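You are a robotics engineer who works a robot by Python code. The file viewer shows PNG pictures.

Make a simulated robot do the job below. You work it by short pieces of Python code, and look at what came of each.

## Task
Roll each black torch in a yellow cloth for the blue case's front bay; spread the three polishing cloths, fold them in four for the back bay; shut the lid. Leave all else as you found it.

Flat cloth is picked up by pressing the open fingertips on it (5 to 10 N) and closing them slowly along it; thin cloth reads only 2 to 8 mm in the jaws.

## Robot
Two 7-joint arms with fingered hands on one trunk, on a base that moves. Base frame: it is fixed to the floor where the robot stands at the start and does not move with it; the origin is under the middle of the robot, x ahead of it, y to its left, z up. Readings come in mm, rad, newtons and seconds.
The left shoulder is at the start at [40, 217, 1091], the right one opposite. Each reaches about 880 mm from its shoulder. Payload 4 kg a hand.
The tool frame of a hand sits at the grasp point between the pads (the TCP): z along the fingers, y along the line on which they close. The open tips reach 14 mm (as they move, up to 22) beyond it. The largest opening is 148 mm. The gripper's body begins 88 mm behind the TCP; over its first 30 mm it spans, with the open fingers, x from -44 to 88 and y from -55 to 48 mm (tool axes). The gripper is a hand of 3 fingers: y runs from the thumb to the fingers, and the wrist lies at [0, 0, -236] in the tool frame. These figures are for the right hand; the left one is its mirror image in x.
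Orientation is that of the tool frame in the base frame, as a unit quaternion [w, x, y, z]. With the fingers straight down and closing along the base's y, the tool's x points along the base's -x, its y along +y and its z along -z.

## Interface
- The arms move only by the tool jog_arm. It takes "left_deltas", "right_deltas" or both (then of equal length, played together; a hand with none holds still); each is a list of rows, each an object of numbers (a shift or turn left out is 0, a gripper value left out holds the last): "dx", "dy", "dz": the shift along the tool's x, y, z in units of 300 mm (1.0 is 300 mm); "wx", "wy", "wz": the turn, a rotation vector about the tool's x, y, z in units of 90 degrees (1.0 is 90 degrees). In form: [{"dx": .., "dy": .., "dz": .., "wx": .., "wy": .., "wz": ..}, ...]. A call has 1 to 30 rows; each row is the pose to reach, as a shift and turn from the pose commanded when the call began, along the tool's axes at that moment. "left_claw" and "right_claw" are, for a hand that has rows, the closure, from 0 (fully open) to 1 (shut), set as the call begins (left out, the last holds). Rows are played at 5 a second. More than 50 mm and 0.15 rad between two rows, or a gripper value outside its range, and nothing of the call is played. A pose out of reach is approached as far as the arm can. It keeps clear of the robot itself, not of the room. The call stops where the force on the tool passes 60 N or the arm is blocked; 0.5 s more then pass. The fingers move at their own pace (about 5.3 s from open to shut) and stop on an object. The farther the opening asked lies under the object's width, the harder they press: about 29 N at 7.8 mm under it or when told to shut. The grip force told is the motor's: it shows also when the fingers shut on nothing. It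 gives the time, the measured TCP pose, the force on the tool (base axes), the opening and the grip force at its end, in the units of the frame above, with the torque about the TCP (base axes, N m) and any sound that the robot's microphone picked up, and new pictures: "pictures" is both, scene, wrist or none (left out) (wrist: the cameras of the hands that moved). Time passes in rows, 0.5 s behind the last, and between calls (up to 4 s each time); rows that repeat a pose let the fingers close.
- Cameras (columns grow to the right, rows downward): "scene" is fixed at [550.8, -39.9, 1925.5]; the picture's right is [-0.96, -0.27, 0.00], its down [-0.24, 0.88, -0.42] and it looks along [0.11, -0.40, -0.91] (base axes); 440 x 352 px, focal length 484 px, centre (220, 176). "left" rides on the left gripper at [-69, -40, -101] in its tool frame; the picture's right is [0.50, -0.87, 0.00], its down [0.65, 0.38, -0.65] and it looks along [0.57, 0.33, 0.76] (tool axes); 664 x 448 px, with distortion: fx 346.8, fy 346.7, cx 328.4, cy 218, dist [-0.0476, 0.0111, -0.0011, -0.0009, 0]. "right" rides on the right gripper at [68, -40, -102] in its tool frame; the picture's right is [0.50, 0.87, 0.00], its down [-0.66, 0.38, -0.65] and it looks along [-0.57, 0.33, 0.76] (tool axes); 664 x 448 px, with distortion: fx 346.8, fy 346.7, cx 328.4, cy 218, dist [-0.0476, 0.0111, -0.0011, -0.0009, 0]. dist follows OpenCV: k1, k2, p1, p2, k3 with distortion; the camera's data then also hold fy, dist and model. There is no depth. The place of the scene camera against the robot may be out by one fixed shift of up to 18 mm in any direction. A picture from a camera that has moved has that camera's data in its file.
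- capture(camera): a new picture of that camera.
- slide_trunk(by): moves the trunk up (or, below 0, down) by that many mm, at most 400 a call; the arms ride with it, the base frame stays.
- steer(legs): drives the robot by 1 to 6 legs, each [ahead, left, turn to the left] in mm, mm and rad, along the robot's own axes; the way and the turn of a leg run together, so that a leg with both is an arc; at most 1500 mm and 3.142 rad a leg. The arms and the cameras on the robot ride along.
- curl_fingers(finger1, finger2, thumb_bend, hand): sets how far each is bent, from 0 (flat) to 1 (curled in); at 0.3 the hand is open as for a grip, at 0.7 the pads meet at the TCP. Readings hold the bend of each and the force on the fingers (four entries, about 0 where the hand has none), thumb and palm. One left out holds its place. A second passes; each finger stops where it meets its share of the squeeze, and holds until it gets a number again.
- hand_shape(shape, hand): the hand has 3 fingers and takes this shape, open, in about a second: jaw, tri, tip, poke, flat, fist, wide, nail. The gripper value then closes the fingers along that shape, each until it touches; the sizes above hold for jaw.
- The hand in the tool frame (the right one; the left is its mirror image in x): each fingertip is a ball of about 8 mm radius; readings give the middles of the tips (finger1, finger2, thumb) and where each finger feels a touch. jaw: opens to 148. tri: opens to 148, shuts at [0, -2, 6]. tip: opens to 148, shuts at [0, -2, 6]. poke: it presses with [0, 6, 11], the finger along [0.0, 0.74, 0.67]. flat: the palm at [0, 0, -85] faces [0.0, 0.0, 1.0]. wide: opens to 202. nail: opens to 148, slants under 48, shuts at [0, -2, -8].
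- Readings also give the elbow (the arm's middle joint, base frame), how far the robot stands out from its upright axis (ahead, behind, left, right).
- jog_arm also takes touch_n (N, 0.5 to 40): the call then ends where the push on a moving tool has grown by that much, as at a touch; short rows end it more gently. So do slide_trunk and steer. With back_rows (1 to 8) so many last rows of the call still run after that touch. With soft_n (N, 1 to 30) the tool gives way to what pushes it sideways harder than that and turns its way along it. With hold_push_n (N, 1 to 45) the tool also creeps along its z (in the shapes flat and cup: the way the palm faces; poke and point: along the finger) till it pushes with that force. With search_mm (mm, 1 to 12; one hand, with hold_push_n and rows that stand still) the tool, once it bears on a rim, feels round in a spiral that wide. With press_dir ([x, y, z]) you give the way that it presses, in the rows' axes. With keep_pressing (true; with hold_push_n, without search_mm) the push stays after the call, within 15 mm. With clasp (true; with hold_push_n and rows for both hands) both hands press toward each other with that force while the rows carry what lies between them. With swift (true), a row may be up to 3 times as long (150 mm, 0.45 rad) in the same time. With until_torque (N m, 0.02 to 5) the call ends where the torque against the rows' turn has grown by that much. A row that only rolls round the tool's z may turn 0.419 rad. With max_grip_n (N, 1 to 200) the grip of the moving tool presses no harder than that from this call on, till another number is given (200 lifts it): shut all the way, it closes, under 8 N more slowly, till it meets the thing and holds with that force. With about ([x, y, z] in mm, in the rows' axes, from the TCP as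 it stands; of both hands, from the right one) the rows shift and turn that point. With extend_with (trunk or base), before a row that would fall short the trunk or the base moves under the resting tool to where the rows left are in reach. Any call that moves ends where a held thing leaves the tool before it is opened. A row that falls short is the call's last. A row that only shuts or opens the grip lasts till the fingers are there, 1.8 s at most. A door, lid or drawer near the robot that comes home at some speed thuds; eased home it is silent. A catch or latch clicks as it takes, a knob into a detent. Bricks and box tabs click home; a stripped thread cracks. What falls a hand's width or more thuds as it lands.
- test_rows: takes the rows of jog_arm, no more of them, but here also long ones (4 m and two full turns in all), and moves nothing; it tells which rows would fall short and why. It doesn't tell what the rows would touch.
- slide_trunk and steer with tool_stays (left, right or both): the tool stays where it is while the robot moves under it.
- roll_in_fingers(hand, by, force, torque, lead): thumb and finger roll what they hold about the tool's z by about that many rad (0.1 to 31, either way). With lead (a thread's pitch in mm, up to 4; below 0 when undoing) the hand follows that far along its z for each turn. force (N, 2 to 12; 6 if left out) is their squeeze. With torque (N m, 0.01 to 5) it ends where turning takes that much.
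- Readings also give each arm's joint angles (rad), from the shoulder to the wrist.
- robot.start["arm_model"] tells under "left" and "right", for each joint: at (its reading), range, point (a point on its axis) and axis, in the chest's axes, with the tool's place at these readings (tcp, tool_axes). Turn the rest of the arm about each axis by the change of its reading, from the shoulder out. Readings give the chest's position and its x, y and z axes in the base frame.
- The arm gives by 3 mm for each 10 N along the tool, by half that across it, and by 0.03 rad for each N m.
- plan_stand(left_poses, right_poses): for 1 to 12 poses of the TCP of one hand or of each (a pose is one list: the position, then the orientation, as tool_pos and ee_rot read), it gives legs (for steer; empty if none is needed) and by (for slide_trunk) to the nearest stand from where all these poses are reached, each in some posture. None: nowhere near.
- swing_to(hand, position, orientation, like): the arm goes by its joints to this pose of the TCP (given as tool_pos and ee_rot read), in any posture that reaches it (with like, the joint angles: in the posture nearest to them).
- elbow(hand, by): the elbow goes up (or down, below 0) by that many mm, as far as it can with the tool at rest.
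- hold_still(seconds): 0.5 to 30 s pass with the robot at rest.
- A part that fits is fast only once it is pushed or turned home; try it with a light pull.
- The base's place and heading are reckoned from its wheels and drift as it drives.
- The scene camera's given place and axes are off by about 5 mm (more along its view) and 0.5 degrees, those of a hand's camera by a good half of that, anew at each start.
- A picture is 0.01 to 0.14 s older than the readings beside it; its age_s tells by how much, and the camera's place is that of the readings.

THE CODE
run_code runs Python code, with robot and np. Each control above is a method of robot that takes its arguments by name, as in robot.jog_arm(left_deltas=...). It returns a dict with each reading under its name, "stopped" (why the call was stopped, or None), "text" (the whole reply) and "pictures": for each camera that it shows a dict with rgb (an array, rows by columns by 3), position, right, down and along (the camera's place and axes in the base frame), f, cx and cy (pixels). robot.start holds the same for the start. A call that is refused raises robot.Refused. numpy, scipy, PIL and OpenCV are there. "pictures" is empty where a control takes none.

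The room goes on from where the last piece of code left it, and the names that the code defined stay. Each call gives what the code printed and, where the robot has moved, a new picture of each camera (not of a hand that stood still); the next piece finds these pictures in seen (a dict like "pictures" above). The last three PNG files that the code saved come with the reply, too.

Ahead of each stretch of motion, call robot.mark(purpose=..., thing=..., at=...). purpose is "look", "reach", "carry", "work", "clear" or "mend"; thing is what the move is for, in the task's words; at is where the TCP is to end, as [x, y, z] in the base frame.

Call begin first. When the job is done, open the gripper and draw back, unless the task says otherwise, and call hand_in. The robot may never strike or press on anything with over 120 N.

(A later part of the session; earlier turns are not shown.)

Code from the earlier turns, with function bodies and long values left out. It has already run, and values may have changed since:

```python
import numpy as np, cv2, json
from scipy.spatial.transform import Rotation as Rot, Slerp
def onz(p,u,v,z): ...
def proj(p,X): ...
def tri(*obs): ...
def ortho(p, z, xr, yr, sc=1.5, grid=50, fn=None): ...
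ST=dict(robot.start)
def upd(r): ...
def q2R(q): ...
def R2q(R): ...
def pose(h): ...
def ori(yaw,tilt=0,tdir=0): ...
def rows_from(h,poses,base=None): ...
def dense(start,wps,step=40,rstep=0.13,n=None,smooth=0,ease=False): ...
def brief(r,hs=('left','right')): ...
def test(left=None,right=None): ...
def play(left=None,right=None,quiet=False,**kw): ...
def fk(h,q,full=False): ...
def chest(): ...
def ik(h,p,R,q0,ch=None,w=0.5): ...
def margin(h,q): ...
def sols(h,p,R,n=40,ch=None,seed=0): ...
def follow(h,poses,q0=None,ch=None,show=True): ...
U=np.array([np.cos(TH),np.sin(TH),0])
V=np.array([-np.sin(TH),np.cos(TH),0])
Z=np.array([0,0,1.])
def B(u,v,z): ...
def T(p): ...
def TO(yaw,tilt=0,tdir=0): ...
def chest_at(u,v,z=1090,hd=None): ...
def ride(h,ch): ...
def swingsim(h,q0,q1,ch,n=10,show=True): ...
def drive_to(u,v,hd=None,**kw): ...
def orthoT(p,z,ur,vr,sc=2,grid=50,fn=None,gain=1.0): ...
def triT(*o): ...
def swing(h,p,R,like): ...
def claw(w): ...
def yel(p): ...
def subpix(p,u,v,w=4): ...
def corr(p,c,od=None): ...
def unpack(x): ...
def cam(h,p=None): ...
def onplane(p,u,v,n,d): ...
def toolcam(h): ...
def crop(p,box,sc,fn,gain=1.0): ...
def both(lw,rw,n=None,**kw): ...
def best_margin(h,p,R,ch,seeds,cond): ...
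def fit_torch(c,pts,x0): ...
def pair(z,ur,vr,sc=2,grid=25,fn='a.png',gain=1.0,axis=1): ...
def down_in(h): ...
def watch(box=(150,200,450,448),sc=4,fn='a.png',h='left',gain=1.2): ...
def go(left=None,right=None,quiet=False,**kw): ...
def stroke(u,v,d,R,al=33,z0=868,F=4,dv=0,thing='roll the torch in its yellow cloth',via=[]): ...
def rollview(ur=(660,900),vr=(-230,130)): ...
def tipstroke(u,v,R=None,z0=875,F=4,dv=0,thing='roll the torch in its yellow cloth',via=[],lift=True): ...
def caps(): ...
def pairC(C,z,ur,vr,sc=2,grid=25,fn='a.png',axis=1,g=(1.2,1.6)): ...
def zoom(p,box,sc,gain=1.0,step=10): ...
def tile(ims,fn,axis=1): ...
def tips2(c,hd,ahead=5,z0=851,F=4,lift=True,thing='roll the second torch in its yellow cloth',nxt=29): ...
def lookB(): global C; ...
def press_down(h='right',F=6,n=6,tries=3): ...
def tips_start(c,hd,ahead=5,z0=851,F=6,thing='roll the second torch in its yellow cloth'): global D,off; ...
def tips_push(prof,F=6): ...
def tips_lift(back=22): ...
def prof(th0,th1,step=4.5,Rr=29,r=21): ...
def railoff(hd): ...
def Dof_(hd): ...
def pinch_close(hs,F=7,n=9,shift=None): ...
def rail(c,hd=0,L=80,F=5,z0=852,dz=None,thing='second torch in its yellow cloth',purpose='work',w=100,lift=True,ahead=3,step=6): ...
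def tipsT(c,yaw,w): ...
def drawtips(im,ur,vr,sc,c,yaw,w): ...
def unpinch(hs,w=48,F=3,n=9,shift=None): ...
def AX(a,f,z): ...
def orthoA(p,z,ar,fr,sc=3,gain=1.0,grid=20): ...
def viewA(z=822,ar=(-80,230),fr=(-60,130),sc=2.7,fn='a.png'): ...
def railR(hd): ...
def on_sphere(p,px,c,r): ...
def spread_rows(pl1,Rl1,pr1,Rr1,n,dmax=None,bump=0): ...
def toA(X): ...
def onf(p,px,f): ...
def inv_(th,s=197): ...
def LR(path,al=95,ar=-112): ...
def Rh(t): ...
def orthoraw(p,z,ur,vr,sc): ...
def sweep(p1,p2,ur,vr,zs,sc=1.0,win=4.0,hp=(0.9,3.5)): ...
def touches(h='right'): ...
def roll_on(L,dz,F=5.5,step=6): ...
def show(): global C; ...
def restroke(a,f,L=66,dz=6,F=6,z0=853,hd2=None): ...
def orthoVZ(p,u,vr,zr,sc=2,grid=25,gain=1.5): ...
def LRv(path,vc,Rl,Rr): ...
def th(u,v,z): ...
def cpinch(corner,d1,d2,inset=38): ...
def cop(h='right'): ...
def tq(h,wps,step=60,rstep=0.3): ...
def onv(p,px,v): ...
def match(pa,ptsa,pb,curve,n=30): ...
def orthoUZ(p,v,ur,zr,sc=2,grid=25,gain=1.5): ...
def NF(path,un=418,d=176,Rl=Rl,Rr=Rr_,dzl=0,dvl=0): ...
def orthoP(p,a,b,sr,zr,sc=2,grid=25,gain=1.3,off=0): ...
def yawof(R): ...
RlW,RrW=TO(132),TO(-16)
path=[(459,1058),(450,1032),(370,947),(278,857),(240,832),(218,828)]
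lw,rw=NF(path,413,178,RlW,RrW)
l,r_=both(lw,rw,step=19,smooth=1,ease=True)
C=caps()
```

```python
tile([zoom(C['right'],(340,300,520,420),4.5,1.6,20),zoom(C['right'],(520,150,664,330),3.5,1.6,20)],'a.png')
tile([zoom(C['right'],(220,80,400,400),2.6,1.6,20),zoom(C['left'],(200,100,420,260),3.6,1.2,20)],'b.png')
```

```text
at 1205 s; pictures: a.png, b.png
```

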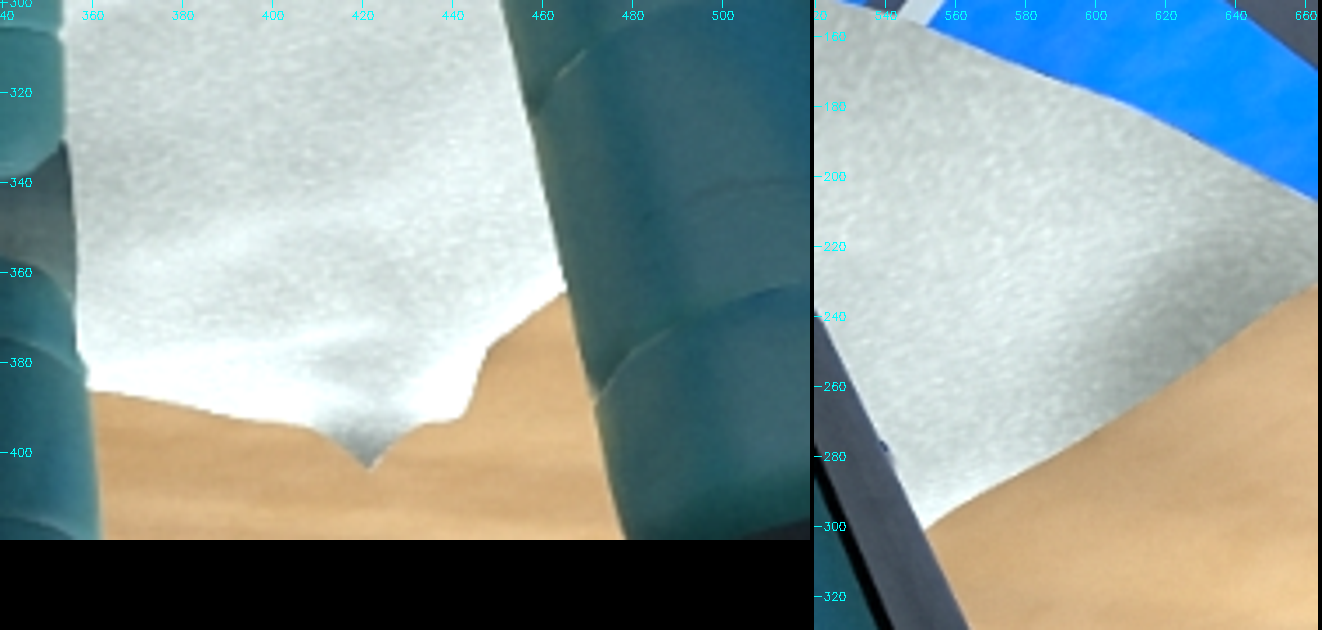

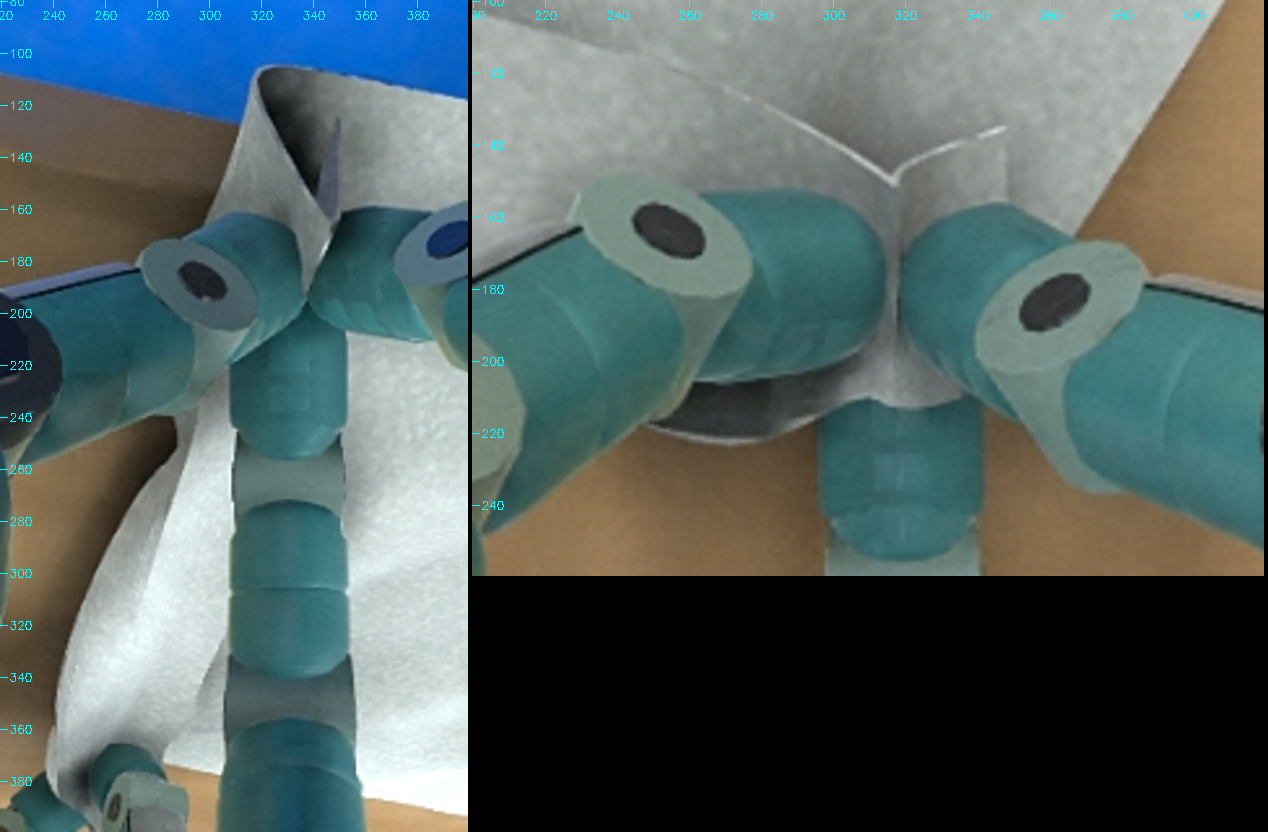

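```python
lw=[(B(587,212,828),TO(139))];rw=[(B(414,184,828),TO(-9))]
l,r_=both(lw,rw,n=4,ease=True)
robot.mark(purpose='work',thing='white polishing cloth (spread)',at=[float(x) for x in r_[-1][0]])
if 'every row' in test(l,r_)['text']:
    r=go(l,r_)
C=caps()
pairC(C,803,(350,680),(140,470),2,25,'a.png',g=(1.1,1.4))
```

```text
every row is in reach
left fingertips at the last pose, as now bent (base frame): [[558.0, 262.0, 821.0], [571.0, 253.0, 821.0], [573.0, 267.0, 821.0]]
right fingertips at the last pose, as now bent (base frame): [[388.0, 226.0, 821.0], [402.0, 222.0, 822.0], [395.0, 213.0, 821.0]]
t 1206.9 stopped None
left pos [568.2 261.6 827.8] z [0.0, -0.0, -1.0] y [-0.59, -0.81, -0.0] F [-3.7, -0.2, 0.3] w 0.8 gf 17.0 ff [0.0, 0.0, 0.0, 0.0, 0.0, 0.0] q [1.262, -0.251, -1.538, 1.019, -2.457, 1.817, 1.562] elb [435.0, 510.0, 1094.0]
right pos [396.4 219.5 827.6] z [-0.0, -0.0, -1.0] y [0.07, 1.0, -0.0] F [3.5, 1.3, 0.4] w 0.0 gf 17.8 ff [0.0, 0.0, 0.1, 0.0, 0.0, 0.0] q [0.841, 0.798, -1.237, 2.412, 1.873, -2.238, 0.86] elb [362.0, -53.0, 1022.0]
  > left joints allow a turn about the tool's z of: [4.712, -1.571]
  > right joints allow a turn about the tool's z of: [2.094, -4.189]
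at 1207 s; pictures: scene, right, left, a.png
```

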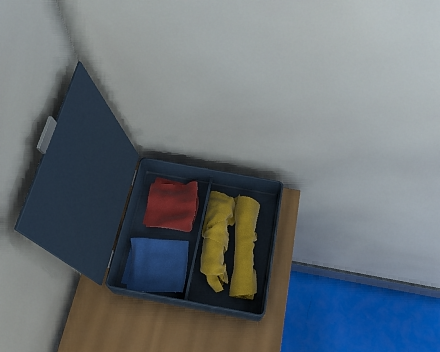

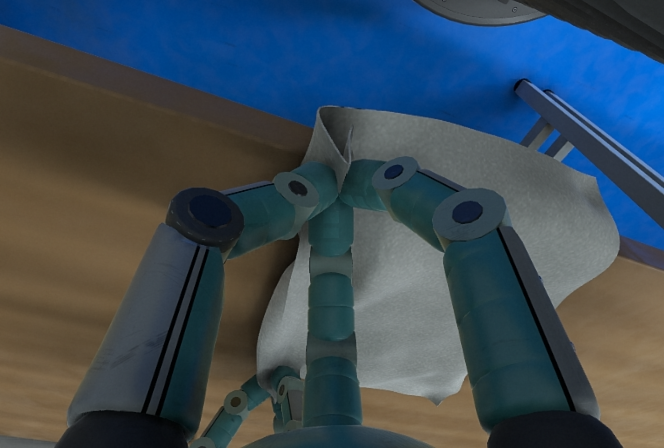

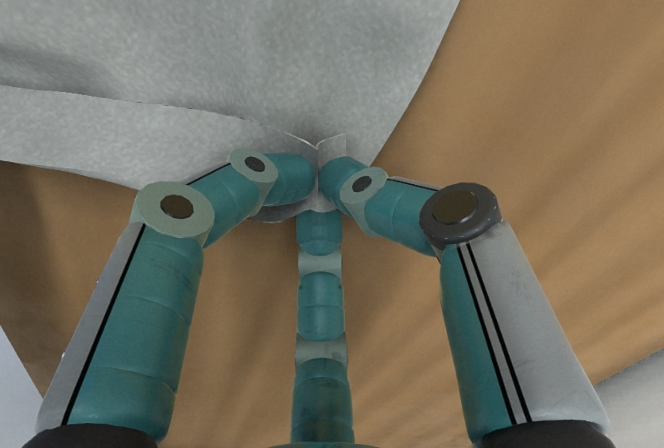

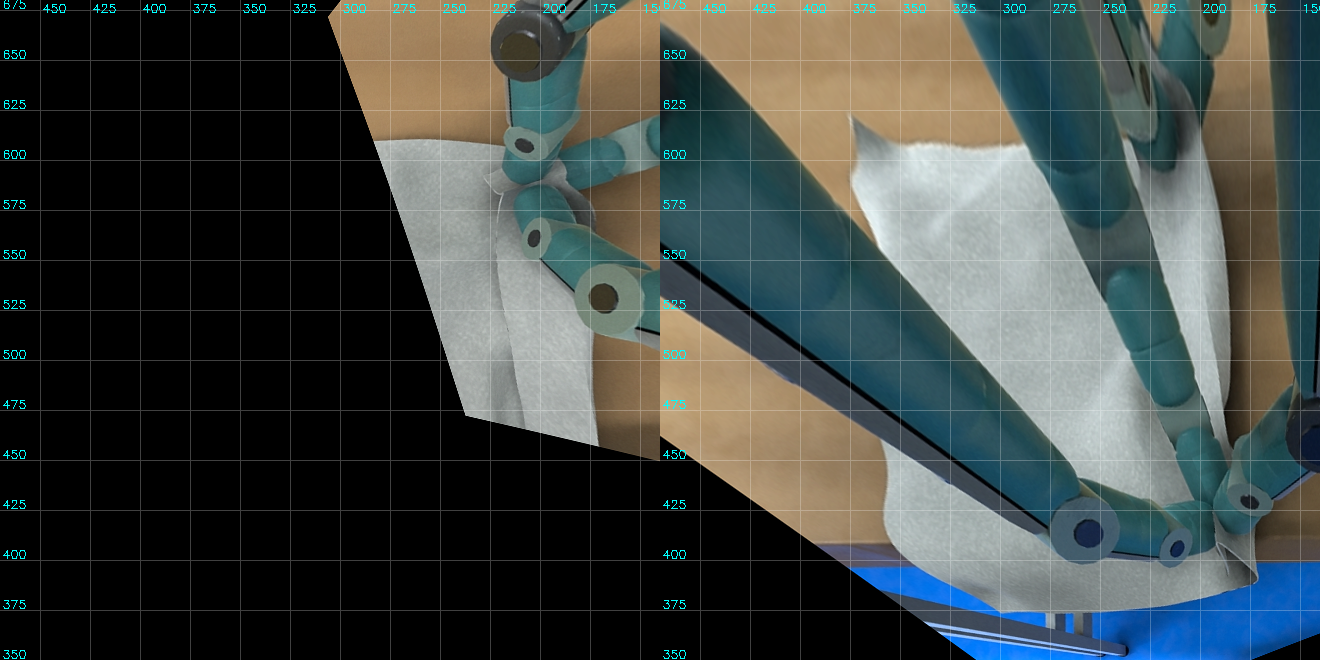

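```python
pL=[(586,232,862,4,137),(583,275,884,12,135),(580,315,868,20,133),(578,340,844,26,132),(577,353,829,28,132)]
pR=[(412,210,864,4,-11),(407,262,888,12,-14),(403,310,870,20,-15),(401,338,844,26,-16),(400,351,829,28,-16)]
mk=lambda P:[(B(u,v,z),TO(y,t,-90)) for u,v,z,t,y in P]
l,r_=both(mk(pL),mk(pR),n=16,smooth=1,ease=True)
print([round(np.linalg.norm(a[0]-b[0])) for a,b in zip(l,r_)])
robot.mark(purpose='work',thing='white polishing cloth (first fold)',at=[float(x) for x in l[-1][0]])
if 'every row' in test(l,r_)['text']:
    r=go(l,r_)
C=caps()
pairC(C,806,(340,670),(170,470),2.1,25,'a.png',g=(1.1,1.4))
```

```text
[176, 176, 176, 176, 176, 176, 176, 177, 177, 177, 177, 177, 177, 177, 177, 177]
every row is in reach
left fingertips at the last pose, as now bent (base frame): [[535.0, 400.0, 822.0], [547.0, 391.0, 827.0], [550.0, 403.0, 821.0]]
right fingertips at the last pose, as now bent (base frame): [[361.0, 387.0, 819.0], [375.0, 383.0, 823.0], [367.0, 375.0, 825.0]]
t 1210.8 stopped None
left pos [543.4 403.  829.1] z [0.04, -0.47, -0.88] y [-0.69, -0.65, 0.32] F [-4.7, -1.8, 0.1] w 0.5 gf 17.5 ff [0.0, 0.0, 0.0, 0.0, 0.1, 0.1] q [0.991, 0.415, -1.239, 1.716, -2.325, 1.485, 1.461] elb [380.0, 747.0, 1017.0]
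right pos [368.  383.7 828.7] z [0.04, -0.48, -0.88] y [0.21, 0.86, -0.46] F [2.9, -0.6, 1.2] w 0.0 gf 18.3 ff [0.1, 0.0, 0.1, 0.1, 0.1, 0.0] q [1.306, -0.054, -1.868, 1.922, 2.318, -2.346, 1.639] elb [474.0, 248.0, 1094.0]
  > left joints allow a turn about the tool's z of: [4.712, -1.92]
  > right joints allow a turn about the tool's z of: [1.92, -4.887]
at 1211 s; pictures: scene, right, left, a.png
```

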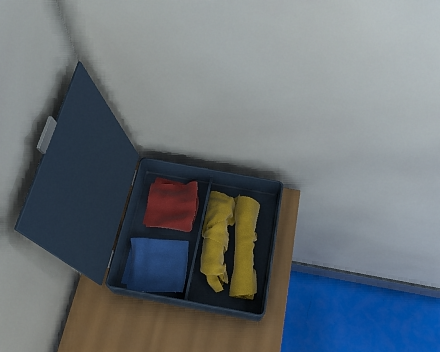

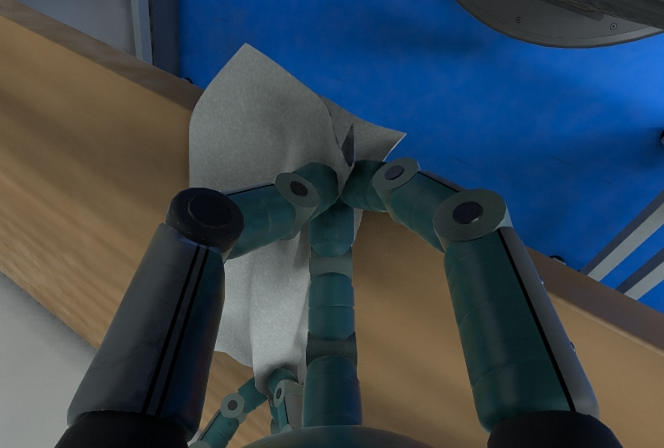

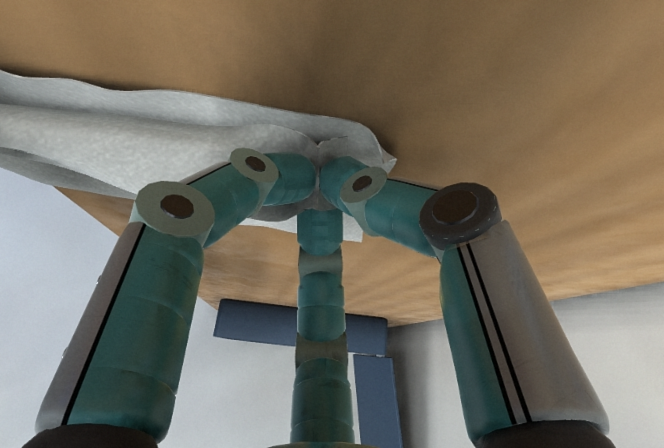

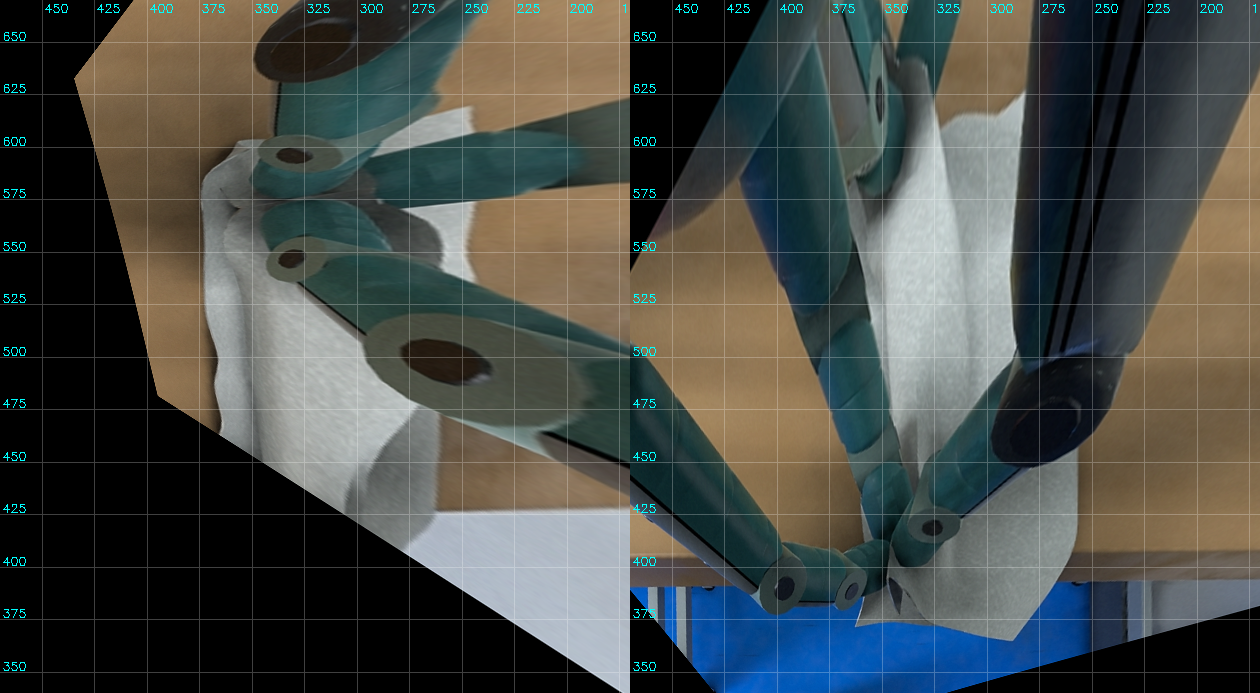

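```python
(plf,Rlf),(pr,Rr)=pose('left'),pose('right')
st=[(4,-1),(7,-1),(9,0),(12,2),(17,7),(25,16),(35,30),(44,48),(50,66),(53,78)]
sr=Slerp([0,1],Rot.concatenate([Rr,TO(-10,14,-90)]))
l=[(plf+V*a+Z*b+U*.1*b,Rlf) for a,b in st];r_=[(pr+V*a*.6+Z*b-U*.1*b,sr(b/78 if b>0 else 0)) for a,b in st]
robot.mark(purpose='clear',thing='white polishing cloth (first fold)',at=[float(x) for x in l[-1][0]])
if 'every row' in test(l,r_)['text']:
    r=go(l,r_,left_claw=claw(44),right_claw=claw(44),max_grip_n=200)
C=caps()
pairC(C,806,(340,670),(170,470),2.1,25,'a.png',g=(1.1,1.4))
```

```text
every row is in reach
left fingertips at the last pose, as now bent (base frame): [[537.0, 453.0, 900.0], [550.0, 444.0, 905.0], [554.0, 457.0, 898.0]]
right fingertips at the last pose, as now bent (base frame): [[351.0, 419.0, 898.0], [364.0, 416.0, 901.0], [357.0, 407.0, 903.0]]
t 1214.2 stopped None
left pos [548.1 455.3 905.6] z [0.04, -0.47, -0.88] y [-0.69, -0.65, 0.32] F [-0.8, -0.8, -0.7] w 46.0 gf 0.1 ff [0.1, 0.1, 0.0, 0.0, 0.0, 0.0] q [1.114, 0.546, -1.176, 1.82, -2.203, 1.6, 1.417] elb [379.0, 792.0, 1064.0]
right pos [356.6 413.8 906.4] z [0.02, -0.24, -0.97] y [0.09, 0.97, -0.24] F [0.2, -0.4, 0.0] w 44.2 gf 0.0 ff [0.0, 0.0, 0.1, 0.1, 0.0, 0.0] q [1.388, 0.009, -1.627, 2.126, 2.354, -2.306, 1.58] elb [487.0, 227.0, 1129.0]
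  > left joints allow a turn about the tool's z of: [4.538, -2.094]
  > right joints allow a turn about the tool's z of: [2.094, -4.887]
at 1214 s; pictures: scene, right, left, a.png
```

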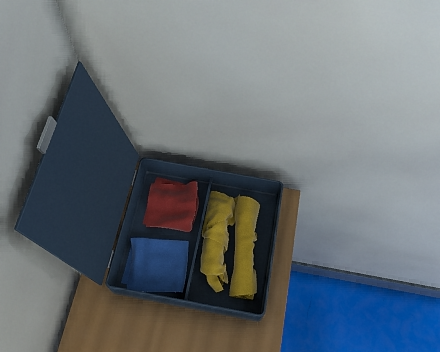

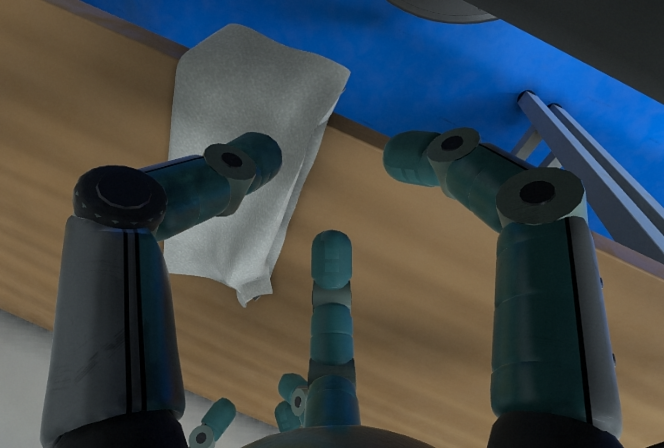

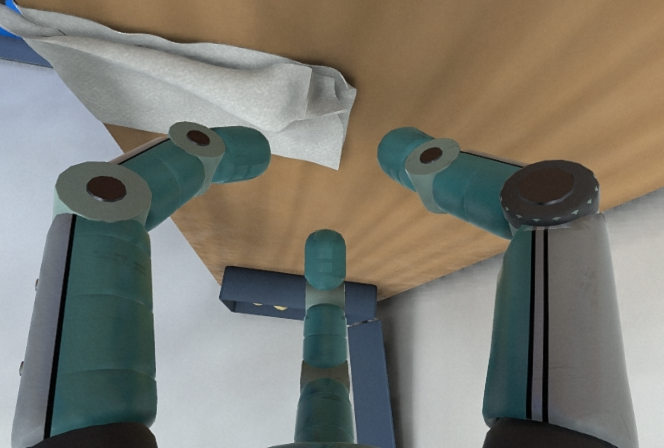

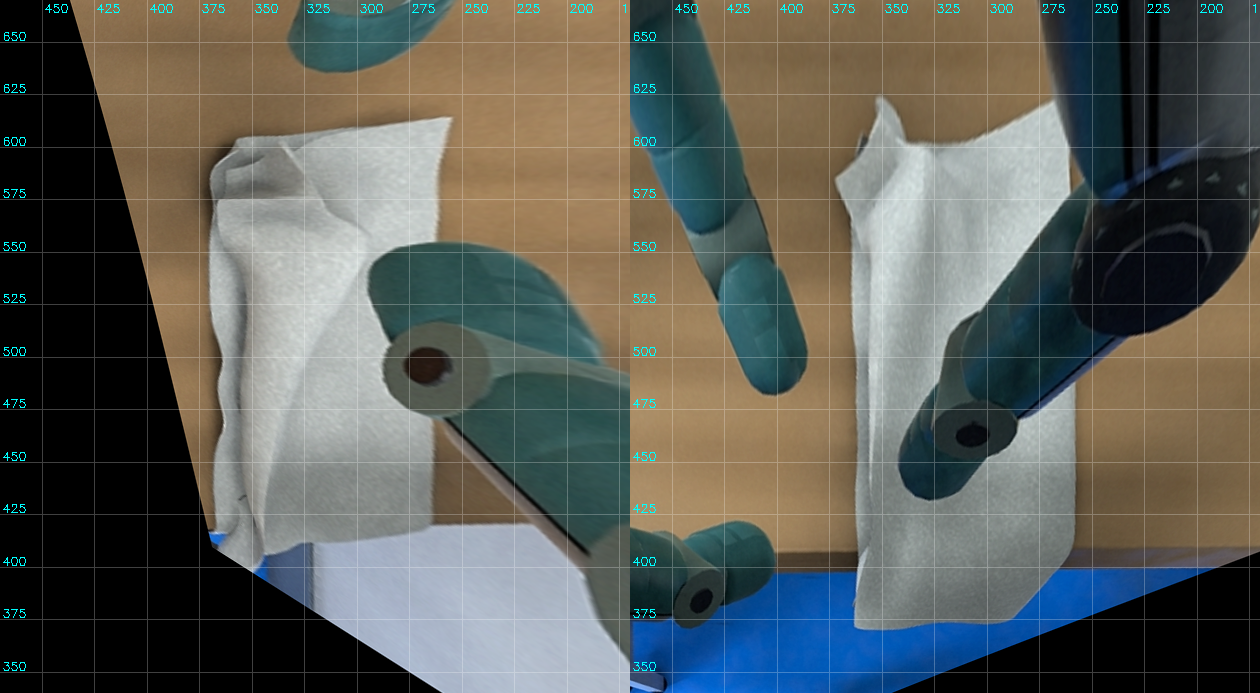

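```python
tile([zoom(C['left'],(220,40,380,180),5,1.2,20),zoom(C['right'],(190,220,310,330),4.5,1.7,20)],'a.png')
tile([zoom(C['left'],(0,0,220,130),4,1.2,20)],'b.png')
```

```text
at 1214 s; pictures: a.png, b.png
```

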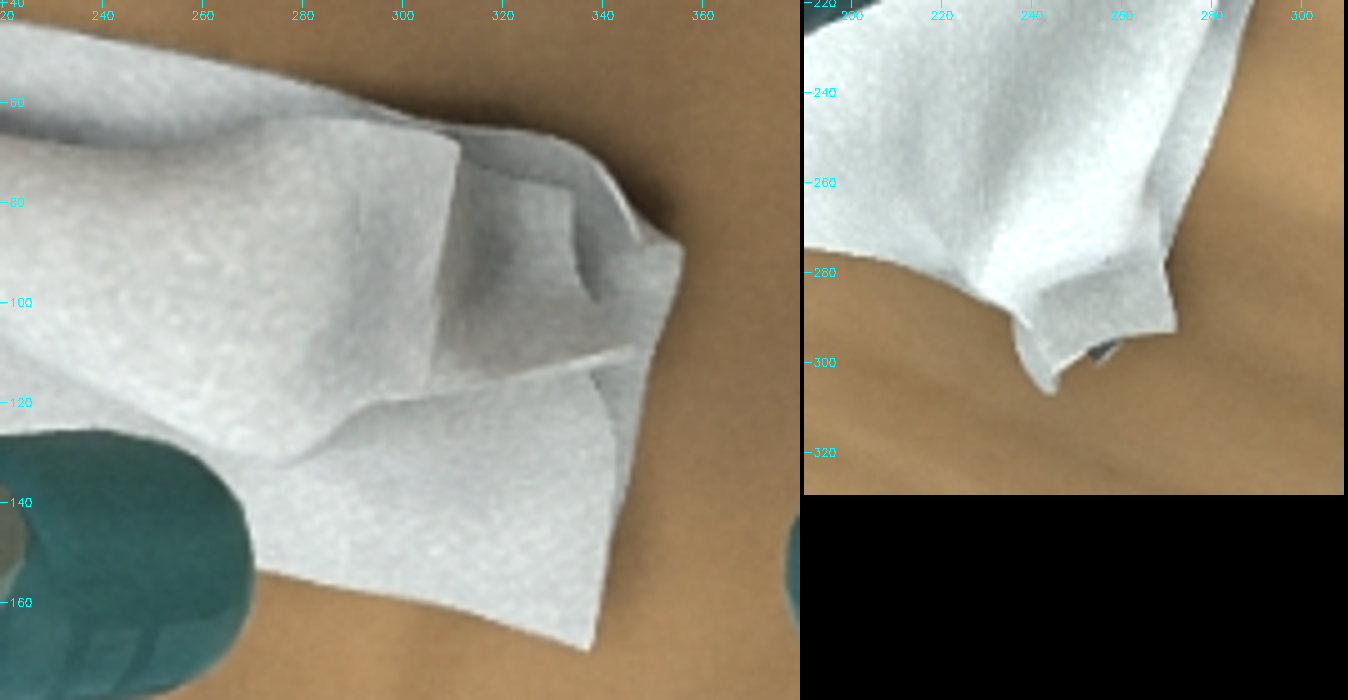

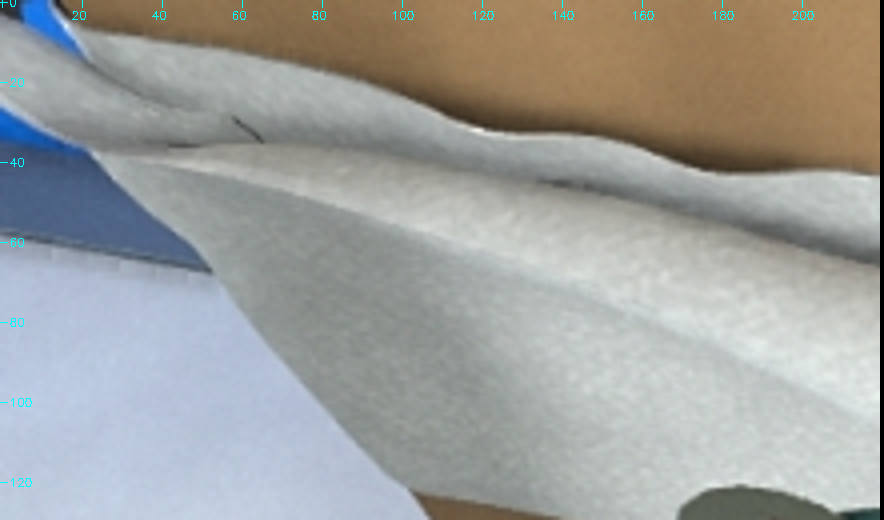

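```python
for a,b in [((311,69),(272,293)),((346,109),(244,307)),((305,117),(240,292)),((277,132),(226,281)),((355,89),(256,300)),((311,69),(244,307))]:
    X,e=triT((C['left'],*a),(C['right'],*b));print(a,b,np.round(X).tolist(),e)
print('corner tip', [np.round(T(onz(C['left'],333,78,z))).tolist() for z in(806,812,818)])
print('crease far corner',[np.round(T(onz(C['left'],338,169,z))).tolist() for z in(804,810)])
```

```text
(311, 69) (272, 293) [575.0, 373.0, 813.0] [0.3, 0.3]
(346, 109) (244, 307) [600.0, 354.0, 821.0] [1.0, 1.0]
(305, 117) (240, 292) [576.0, 347.0, 826.0] [0.0, 0.0]
(277, 132) (226, 281) [561.0, 334.0, 832.0] [0.4, 0.4]
(355, 89) (256, 300) [603.0, 361.0, 808.0] [0.6, 0.6]
(311, 69) (244, 307) [580.0, 364.0, 822.0] [14.0, 14.0]
corner tip [[589.0, 362.0, 806.0], [588.0, 369.0, 812.0], [587.0, 375.0, 818.0]]
crease far corner [[615.0, 253.0, 804.0], [614.0, 264.0, 810.0]]
at 1214 s; pictures: none, as the robot has not moved
```

```python
Ru=TO(138)
robot.mark(purpose='work',thing='white polishing cloth (smooth the corner)',at=[float(x) for x in B(579,351,818)])
rows=dense(pose('left'),[(B(578,362,878),TO(136,8,-90)),(B(575,346,852),Ru),(B(575,346,823),Ru)],step=12,smooth=1,ease=True)
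if 'every row' in test(left=rows)['text']:
    r=go(left=rows,left_claw=claw(22))
Cp=C;C=caps()
tile([zoom(C['left'],(200,80,460,300),2.8,1.2,20),zoom(C['right'],(170,200,330,350),3.8,1.7,20)],'a.png')
```

```text
every row is in reach
left fingertips at the last pose, as now bent (base frame): [[514.0, 398.0, 817.0], [556.0, 366.0, 817.0], [563.0, 418.0, 817.0]]
t 1217.5 stopped None
left pos [544.5 393.1 823.1] z [0.0, -0.0, -1.0] y [-0.6, -0.8, -0.0] F [0.0, -0.3, 0.7] w 22.6 gf 0.1 ff [0.1, 0.1, 0.0, 0.0, 0.0, 0.0] q [1.248, 0.143, -1.555, 1.531, -2.482, 1.85, 1.649] elb [440.0, 653.0, 1083.0]
  > left joints allow a turn about the tool's z of: [4.887, -1.571]
at 1218 s; pictures: scene, left, a.png
```

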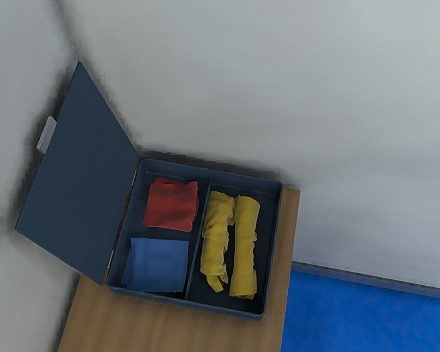

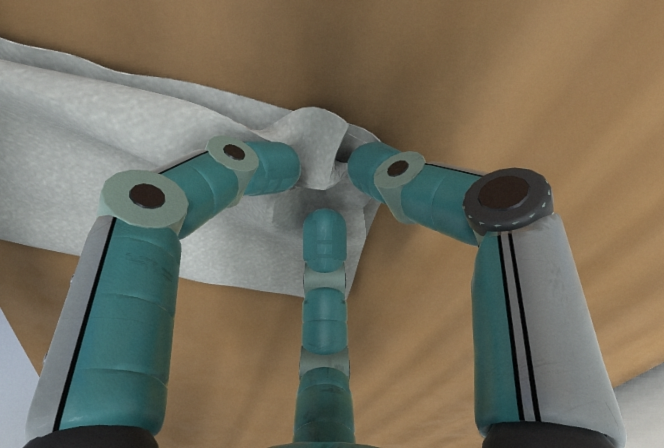

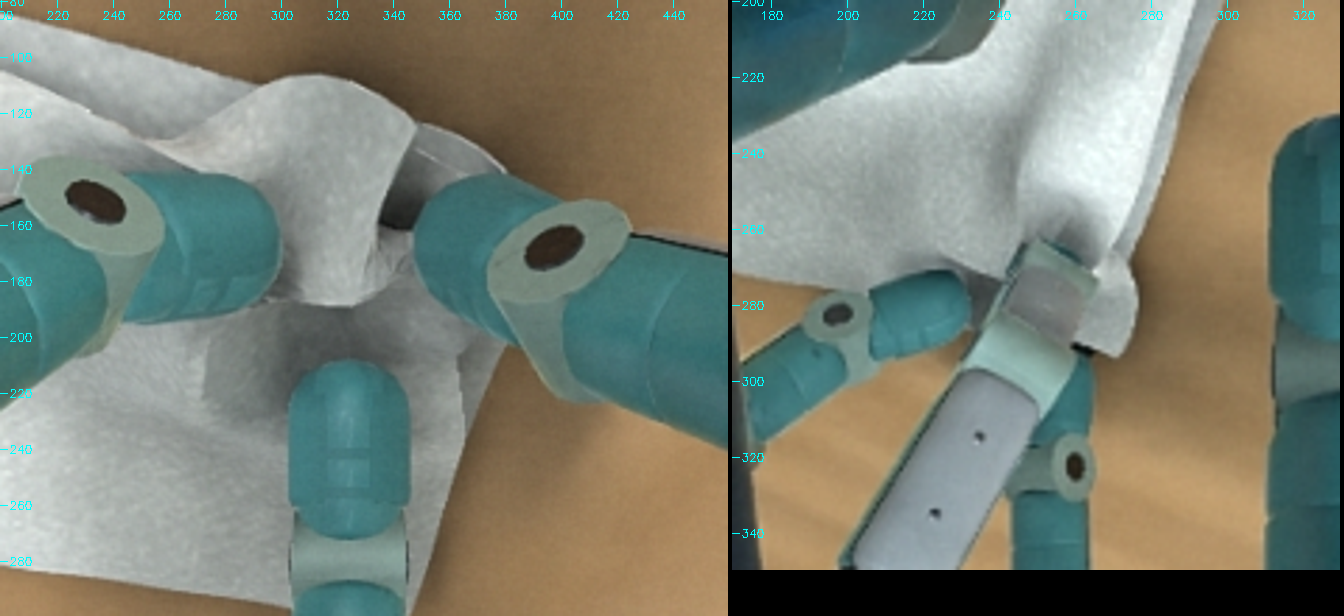

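```python
unpinch(['left'],w=50,F=3,n=8,shift={'left':U*4.5+V*4.5})
C=caps()
tile([zoom(C['left'],(200,60,480,300),2.6,1.2,20),zoom(C['right'],(170,200,330,350),3.8,1.7,20)],'a.png')
```

```text
opened None [([580.6, 350.5, 816.6], [-0.7, -0.8, 2.5], 50.2)]
at 1221 s; pictures: scene, left, a.png
```

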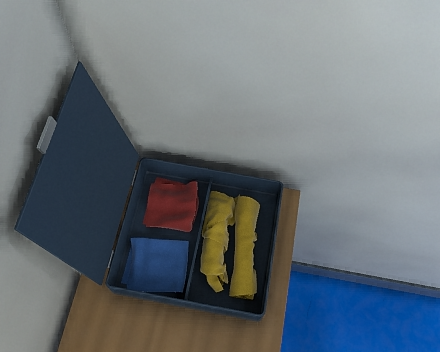

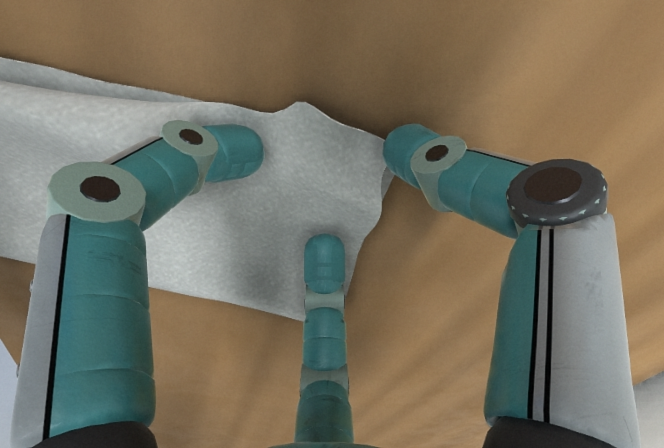

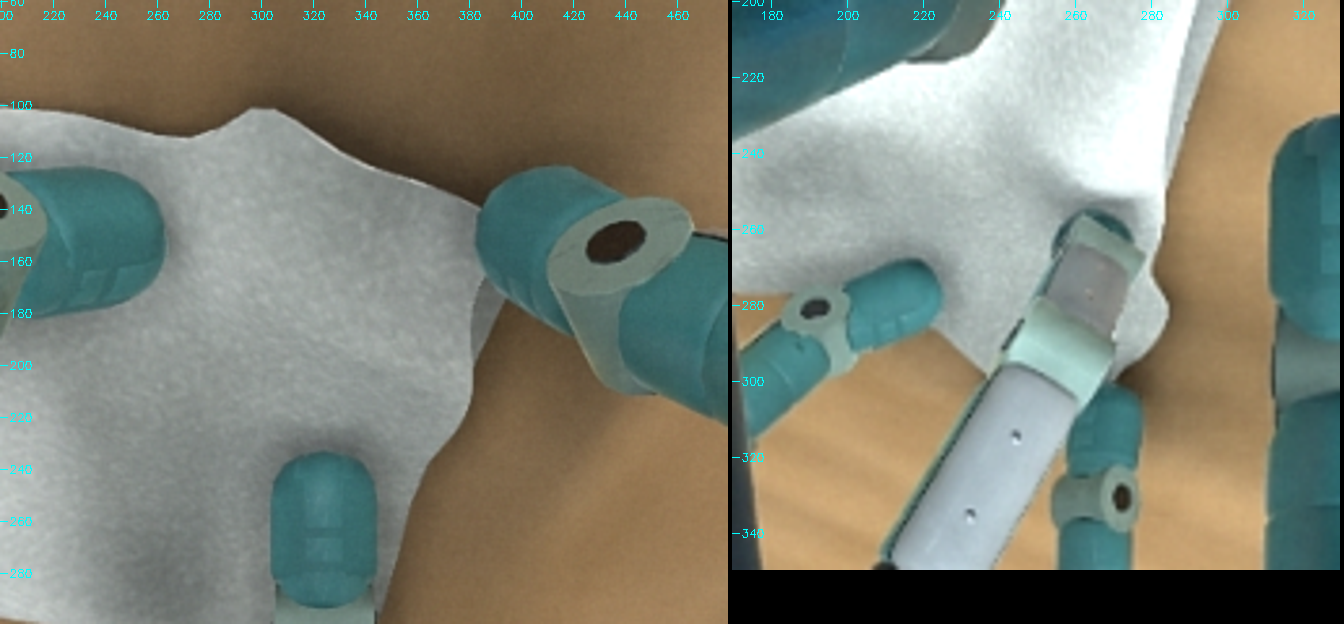

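```python
tl=T(pose('left')[0])
Rw=TO(100,35,-85);Rs=TO(90,45,0)
lw=[(B(tl[0],tl[1],836),TO(138)),(B(576,385,890),TO(126,12,-85)),(B(550,478,945),Rw)]
rw=[(B(400,378,910),TO(0,12,-80)),(B(440,320,905),TO(45,20,-20)),(B(468,273,880),Rs)]
l,r_=both(lw,rw,step=26,rstep=.125,smooth=1,ease=True)
print(len(l),max((r_[i][1].inv()*r_[i+1][1]).magnitude() for i in range(len(r_)-1)))
robot.mark(purpose='reach',thing='white polishing cloth, near end (second fold)',at=[float(x) for x in B(400,315,817)])
res=test(l,r_)
```

```text
18 0.11583245748483804
right hand would fall short: row 14, 15, 16, 17, 18 (row 14: joint 4 at its end (1 is at the shoulder); short by 7.0 mm and 0.105 rad; the last pose is in reach with the trunk moved by 50.0 mm; with extend_with the robot looks for a place from which the rows are in reach)
left fingertips at the last pose, as now bent (base frame): [[485.0, 537.0, 924.0], [498.0, 492.0, 956.0], [539.0, 527.0, 938.0]]
right fingertips at the last pose, as now bent (base frame): [[439.0, 286.0, 865.0], [435.0, 338.0, 865.0], [469.0, 314.0, 897.0]]
at 1221 s; pictures: scene
```

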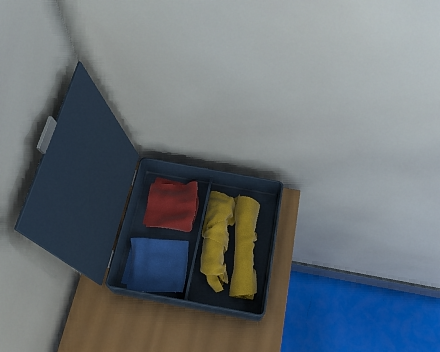

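```python
rw=[(B(405,375,910),TO(0,12,-80)),(B(445,320,905),TO(40,12,-30)),(B(478,273,890),TO(80,18,0))]
l,r_=both(lw,rw,step=26,rstep=.125,smooth=1,ease=True)
res=test(l,r_)
if 'every row' in res['text']:
    r=go(l,r_)
    r=drive_to(-15,420)
    C=caps()
    pairC(C,806,(340,670),(170,470),2.1,25,'a.png',g=(1.1,1.4))
    print(T(pose('left')[0]),T(pose('right')[0]))
```

```text
every row is in reach
left fingertips at the last pose, as now bent (base frame): [[485.0, 537.0, 924.0], [498.0, 492.0, 956.0], [539.0, 527.0, 938.0]]
right fingertips at the last pose, as now bent (base frame): [[439.0, 289.0, 878.0], [443.0, 341.0, 881.0], [484.0, 310.0, 894.0]]
t 1225.2 stopped None
left pos [507.  522.6 943.7] z [0.11, -0.56, -0.82] y [-0.97, -0.24, 0.04] F [-1.2, -0.9, 0.0] w 51.2 gf 0.1 ff [0.0, 0.0, 0.0, 0.0, 0.0, 0.0] q [1.124, 0.848, -1.168, 2.061, -1.997, 1.396, 0.887] elb [315.0, 877.0, 1096.0]
right pos [452.6 313.4 890.3] z [0.31, 0.03, -0.95] y [-0.95, 0.1, -0.31] F [-0.4, 0.3, -0.4] w 44.2 gf 0.0 ff [0.0, 0.1, 0.0, 0.0, 0.1, 0.0] q [1.108, 0.513, -1.401, 2.438, 1.862, -2.442, -0.276] elb [443.0, 42.0, 1054.0]
  > left joints allow a turn about the tool's z of: [4.014, -2.793]
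  > right joints allow a turn about the tool's z of: [3.316, -2.793]
t 1227.2 stopped None
left pos [386.3 554.  943. ] z [0.1, -0.56, -0.82] y [-0.97, -0.24, 0.05] F [-1.0, -1.1, 0.3] w 51.2 gf 0.0 ff [0.0, 0.0, 0.1, 0.0, 0.0, 0.0] q [1.124, 0.846, -1.168, 2.056, -1.991, 1.398, 0.885] elb [195.0, 909.0, 1095.0]
right pos [333.  345.7 889.5] z [0.31, 0.03, -0.95] y [-0.95, 0.09, -0.3] F [-0.5, -0.1, 0.3] w 44.2 gf 0.2 ff [0.0, 0.1, 0.0, 0.0, 0.1, 0.0] q [1.105, 0.515, -1.395, 2.433, 1.864, -2.436, -0.286] elb [321.0, 74.0, 1053.0]
robot [-48.3, 411.3, 0.084] [-13.2 413.9   0. ] [-41.6, 415.9, 1197.4]
[431.9 519.2 943. ] [361.1 316.2 889.5]
at 1227 s; pictures: scene, right, left, a.png
```

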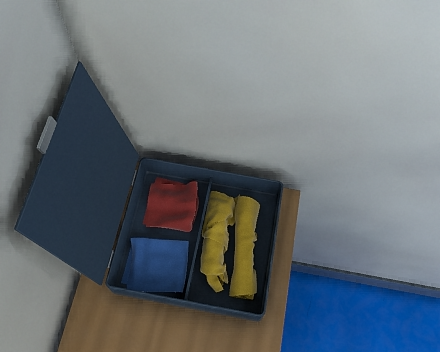

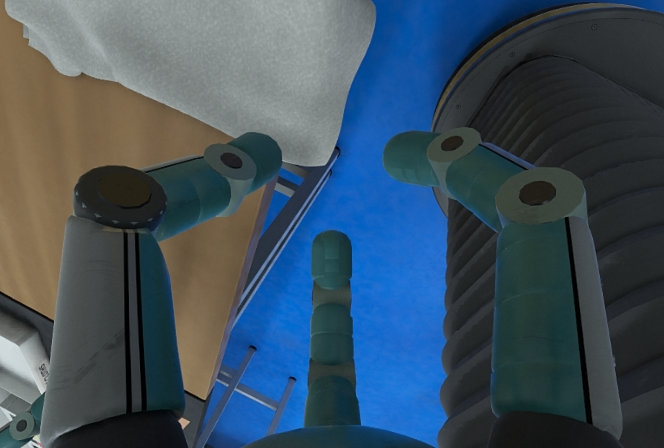

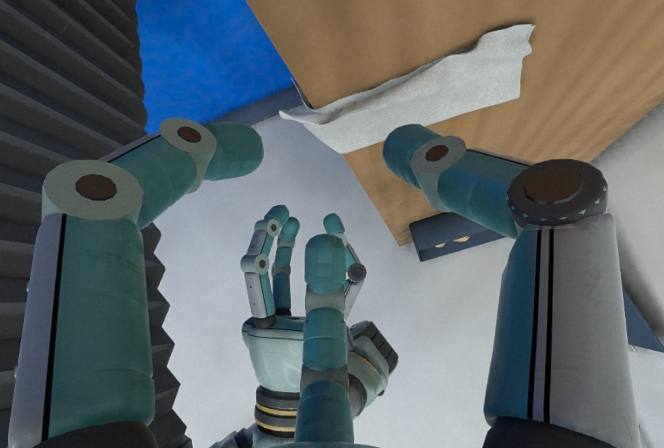

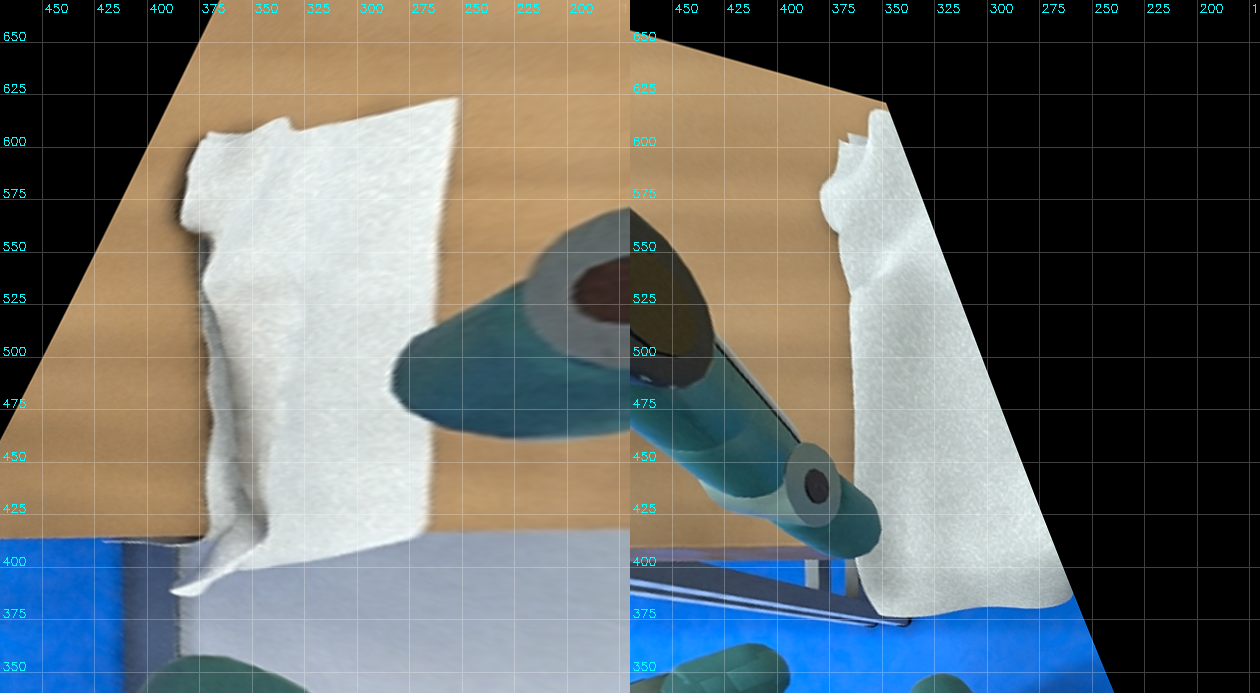

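```python
tile([zoom(C['left'],(255,60,400,170),5.5,1.3,10),zoom(C['right'],(240,0,400,190),3.3,1.7,20)],'a.png')
tile([orthoUZ(C['left'],v,(350,470),(730,840),4,10,1.3) for v in (365,315)],'b.png')
print(T(C['left']['position']),T(C['right']['position']))
```

```text
[455.7 636.7 984.9] [355.8 240.2 996. ]
at 1227 s; pictures: a.png, b.png
```

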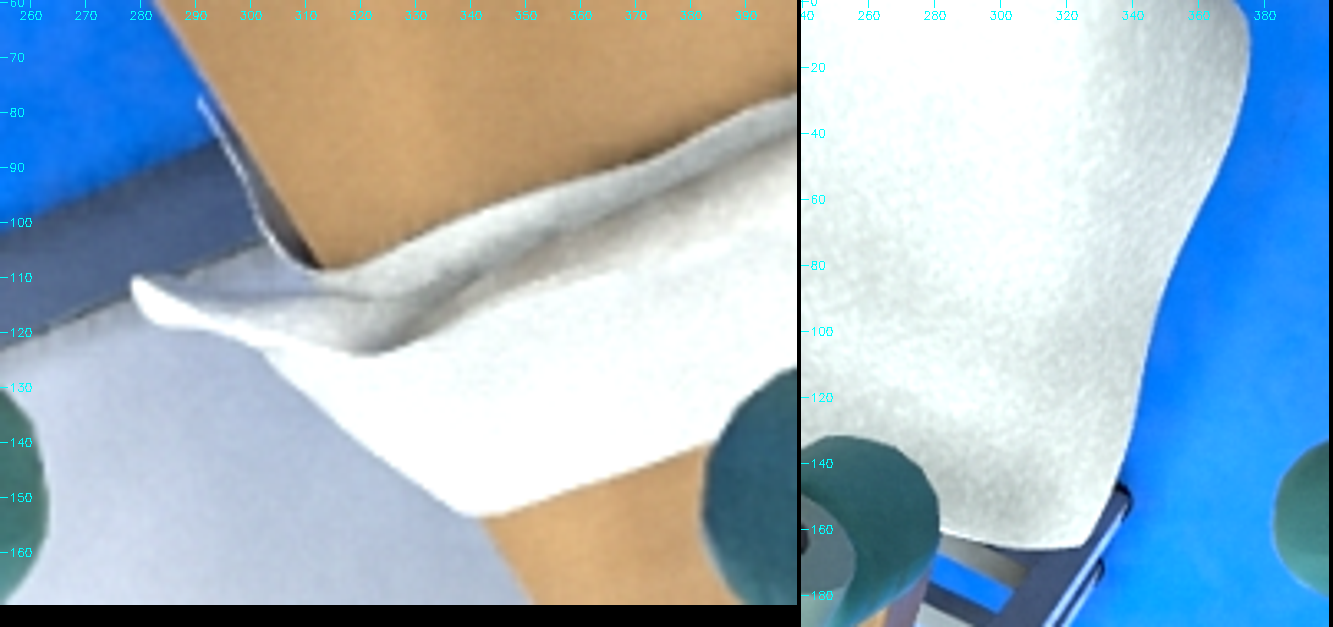

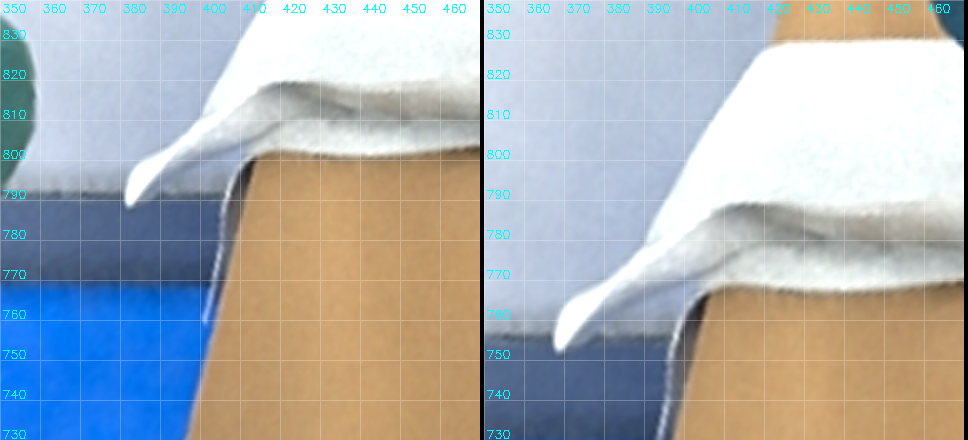

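```python
r=upd(robot.curl_fingers(finger1=.68,finger2=.68,thumb_bend=.14,hand='right'))
p,R=pose('right');tips=[R.inv().apply(np.array(x)-p) if np.linalg.norm(x)>300 else np.array(x) for x in ST['right_fingertips']]
print(ST['right_fingertips'],ST['right_bend'])
Rs=TO(90,47,0)
for x in tips: print(np.round(T(B(400,315,752)+Rs.apply(x))))
rows=dense(pose('right'),[(B(354,315,840),TO(88,30,0)),(B(352,315,785),Rs),(B(356,315,756),Rs),(B(372,315,751),Rs)],step=18,smooth=1,ease=True)
res=test(right=rows)
```

```text
[[10.2, 6.3, 6.0], [-9.8, 6.9, 5.7], [0.3, -89.0, 0.9]] [0.68, 0.68, 0.34]
[400. 305. 743.]
[399. 325. 743.]
[461. 315. 816.]
every row is in reach
right fingertips at the last pose, as now bent (base frame): [[346.0, 335.0, 742.0], [344.0, 355.0, 742.0], [406.0, 350.0, 815.0]]
at 1229 s; pictures: scene, right
```

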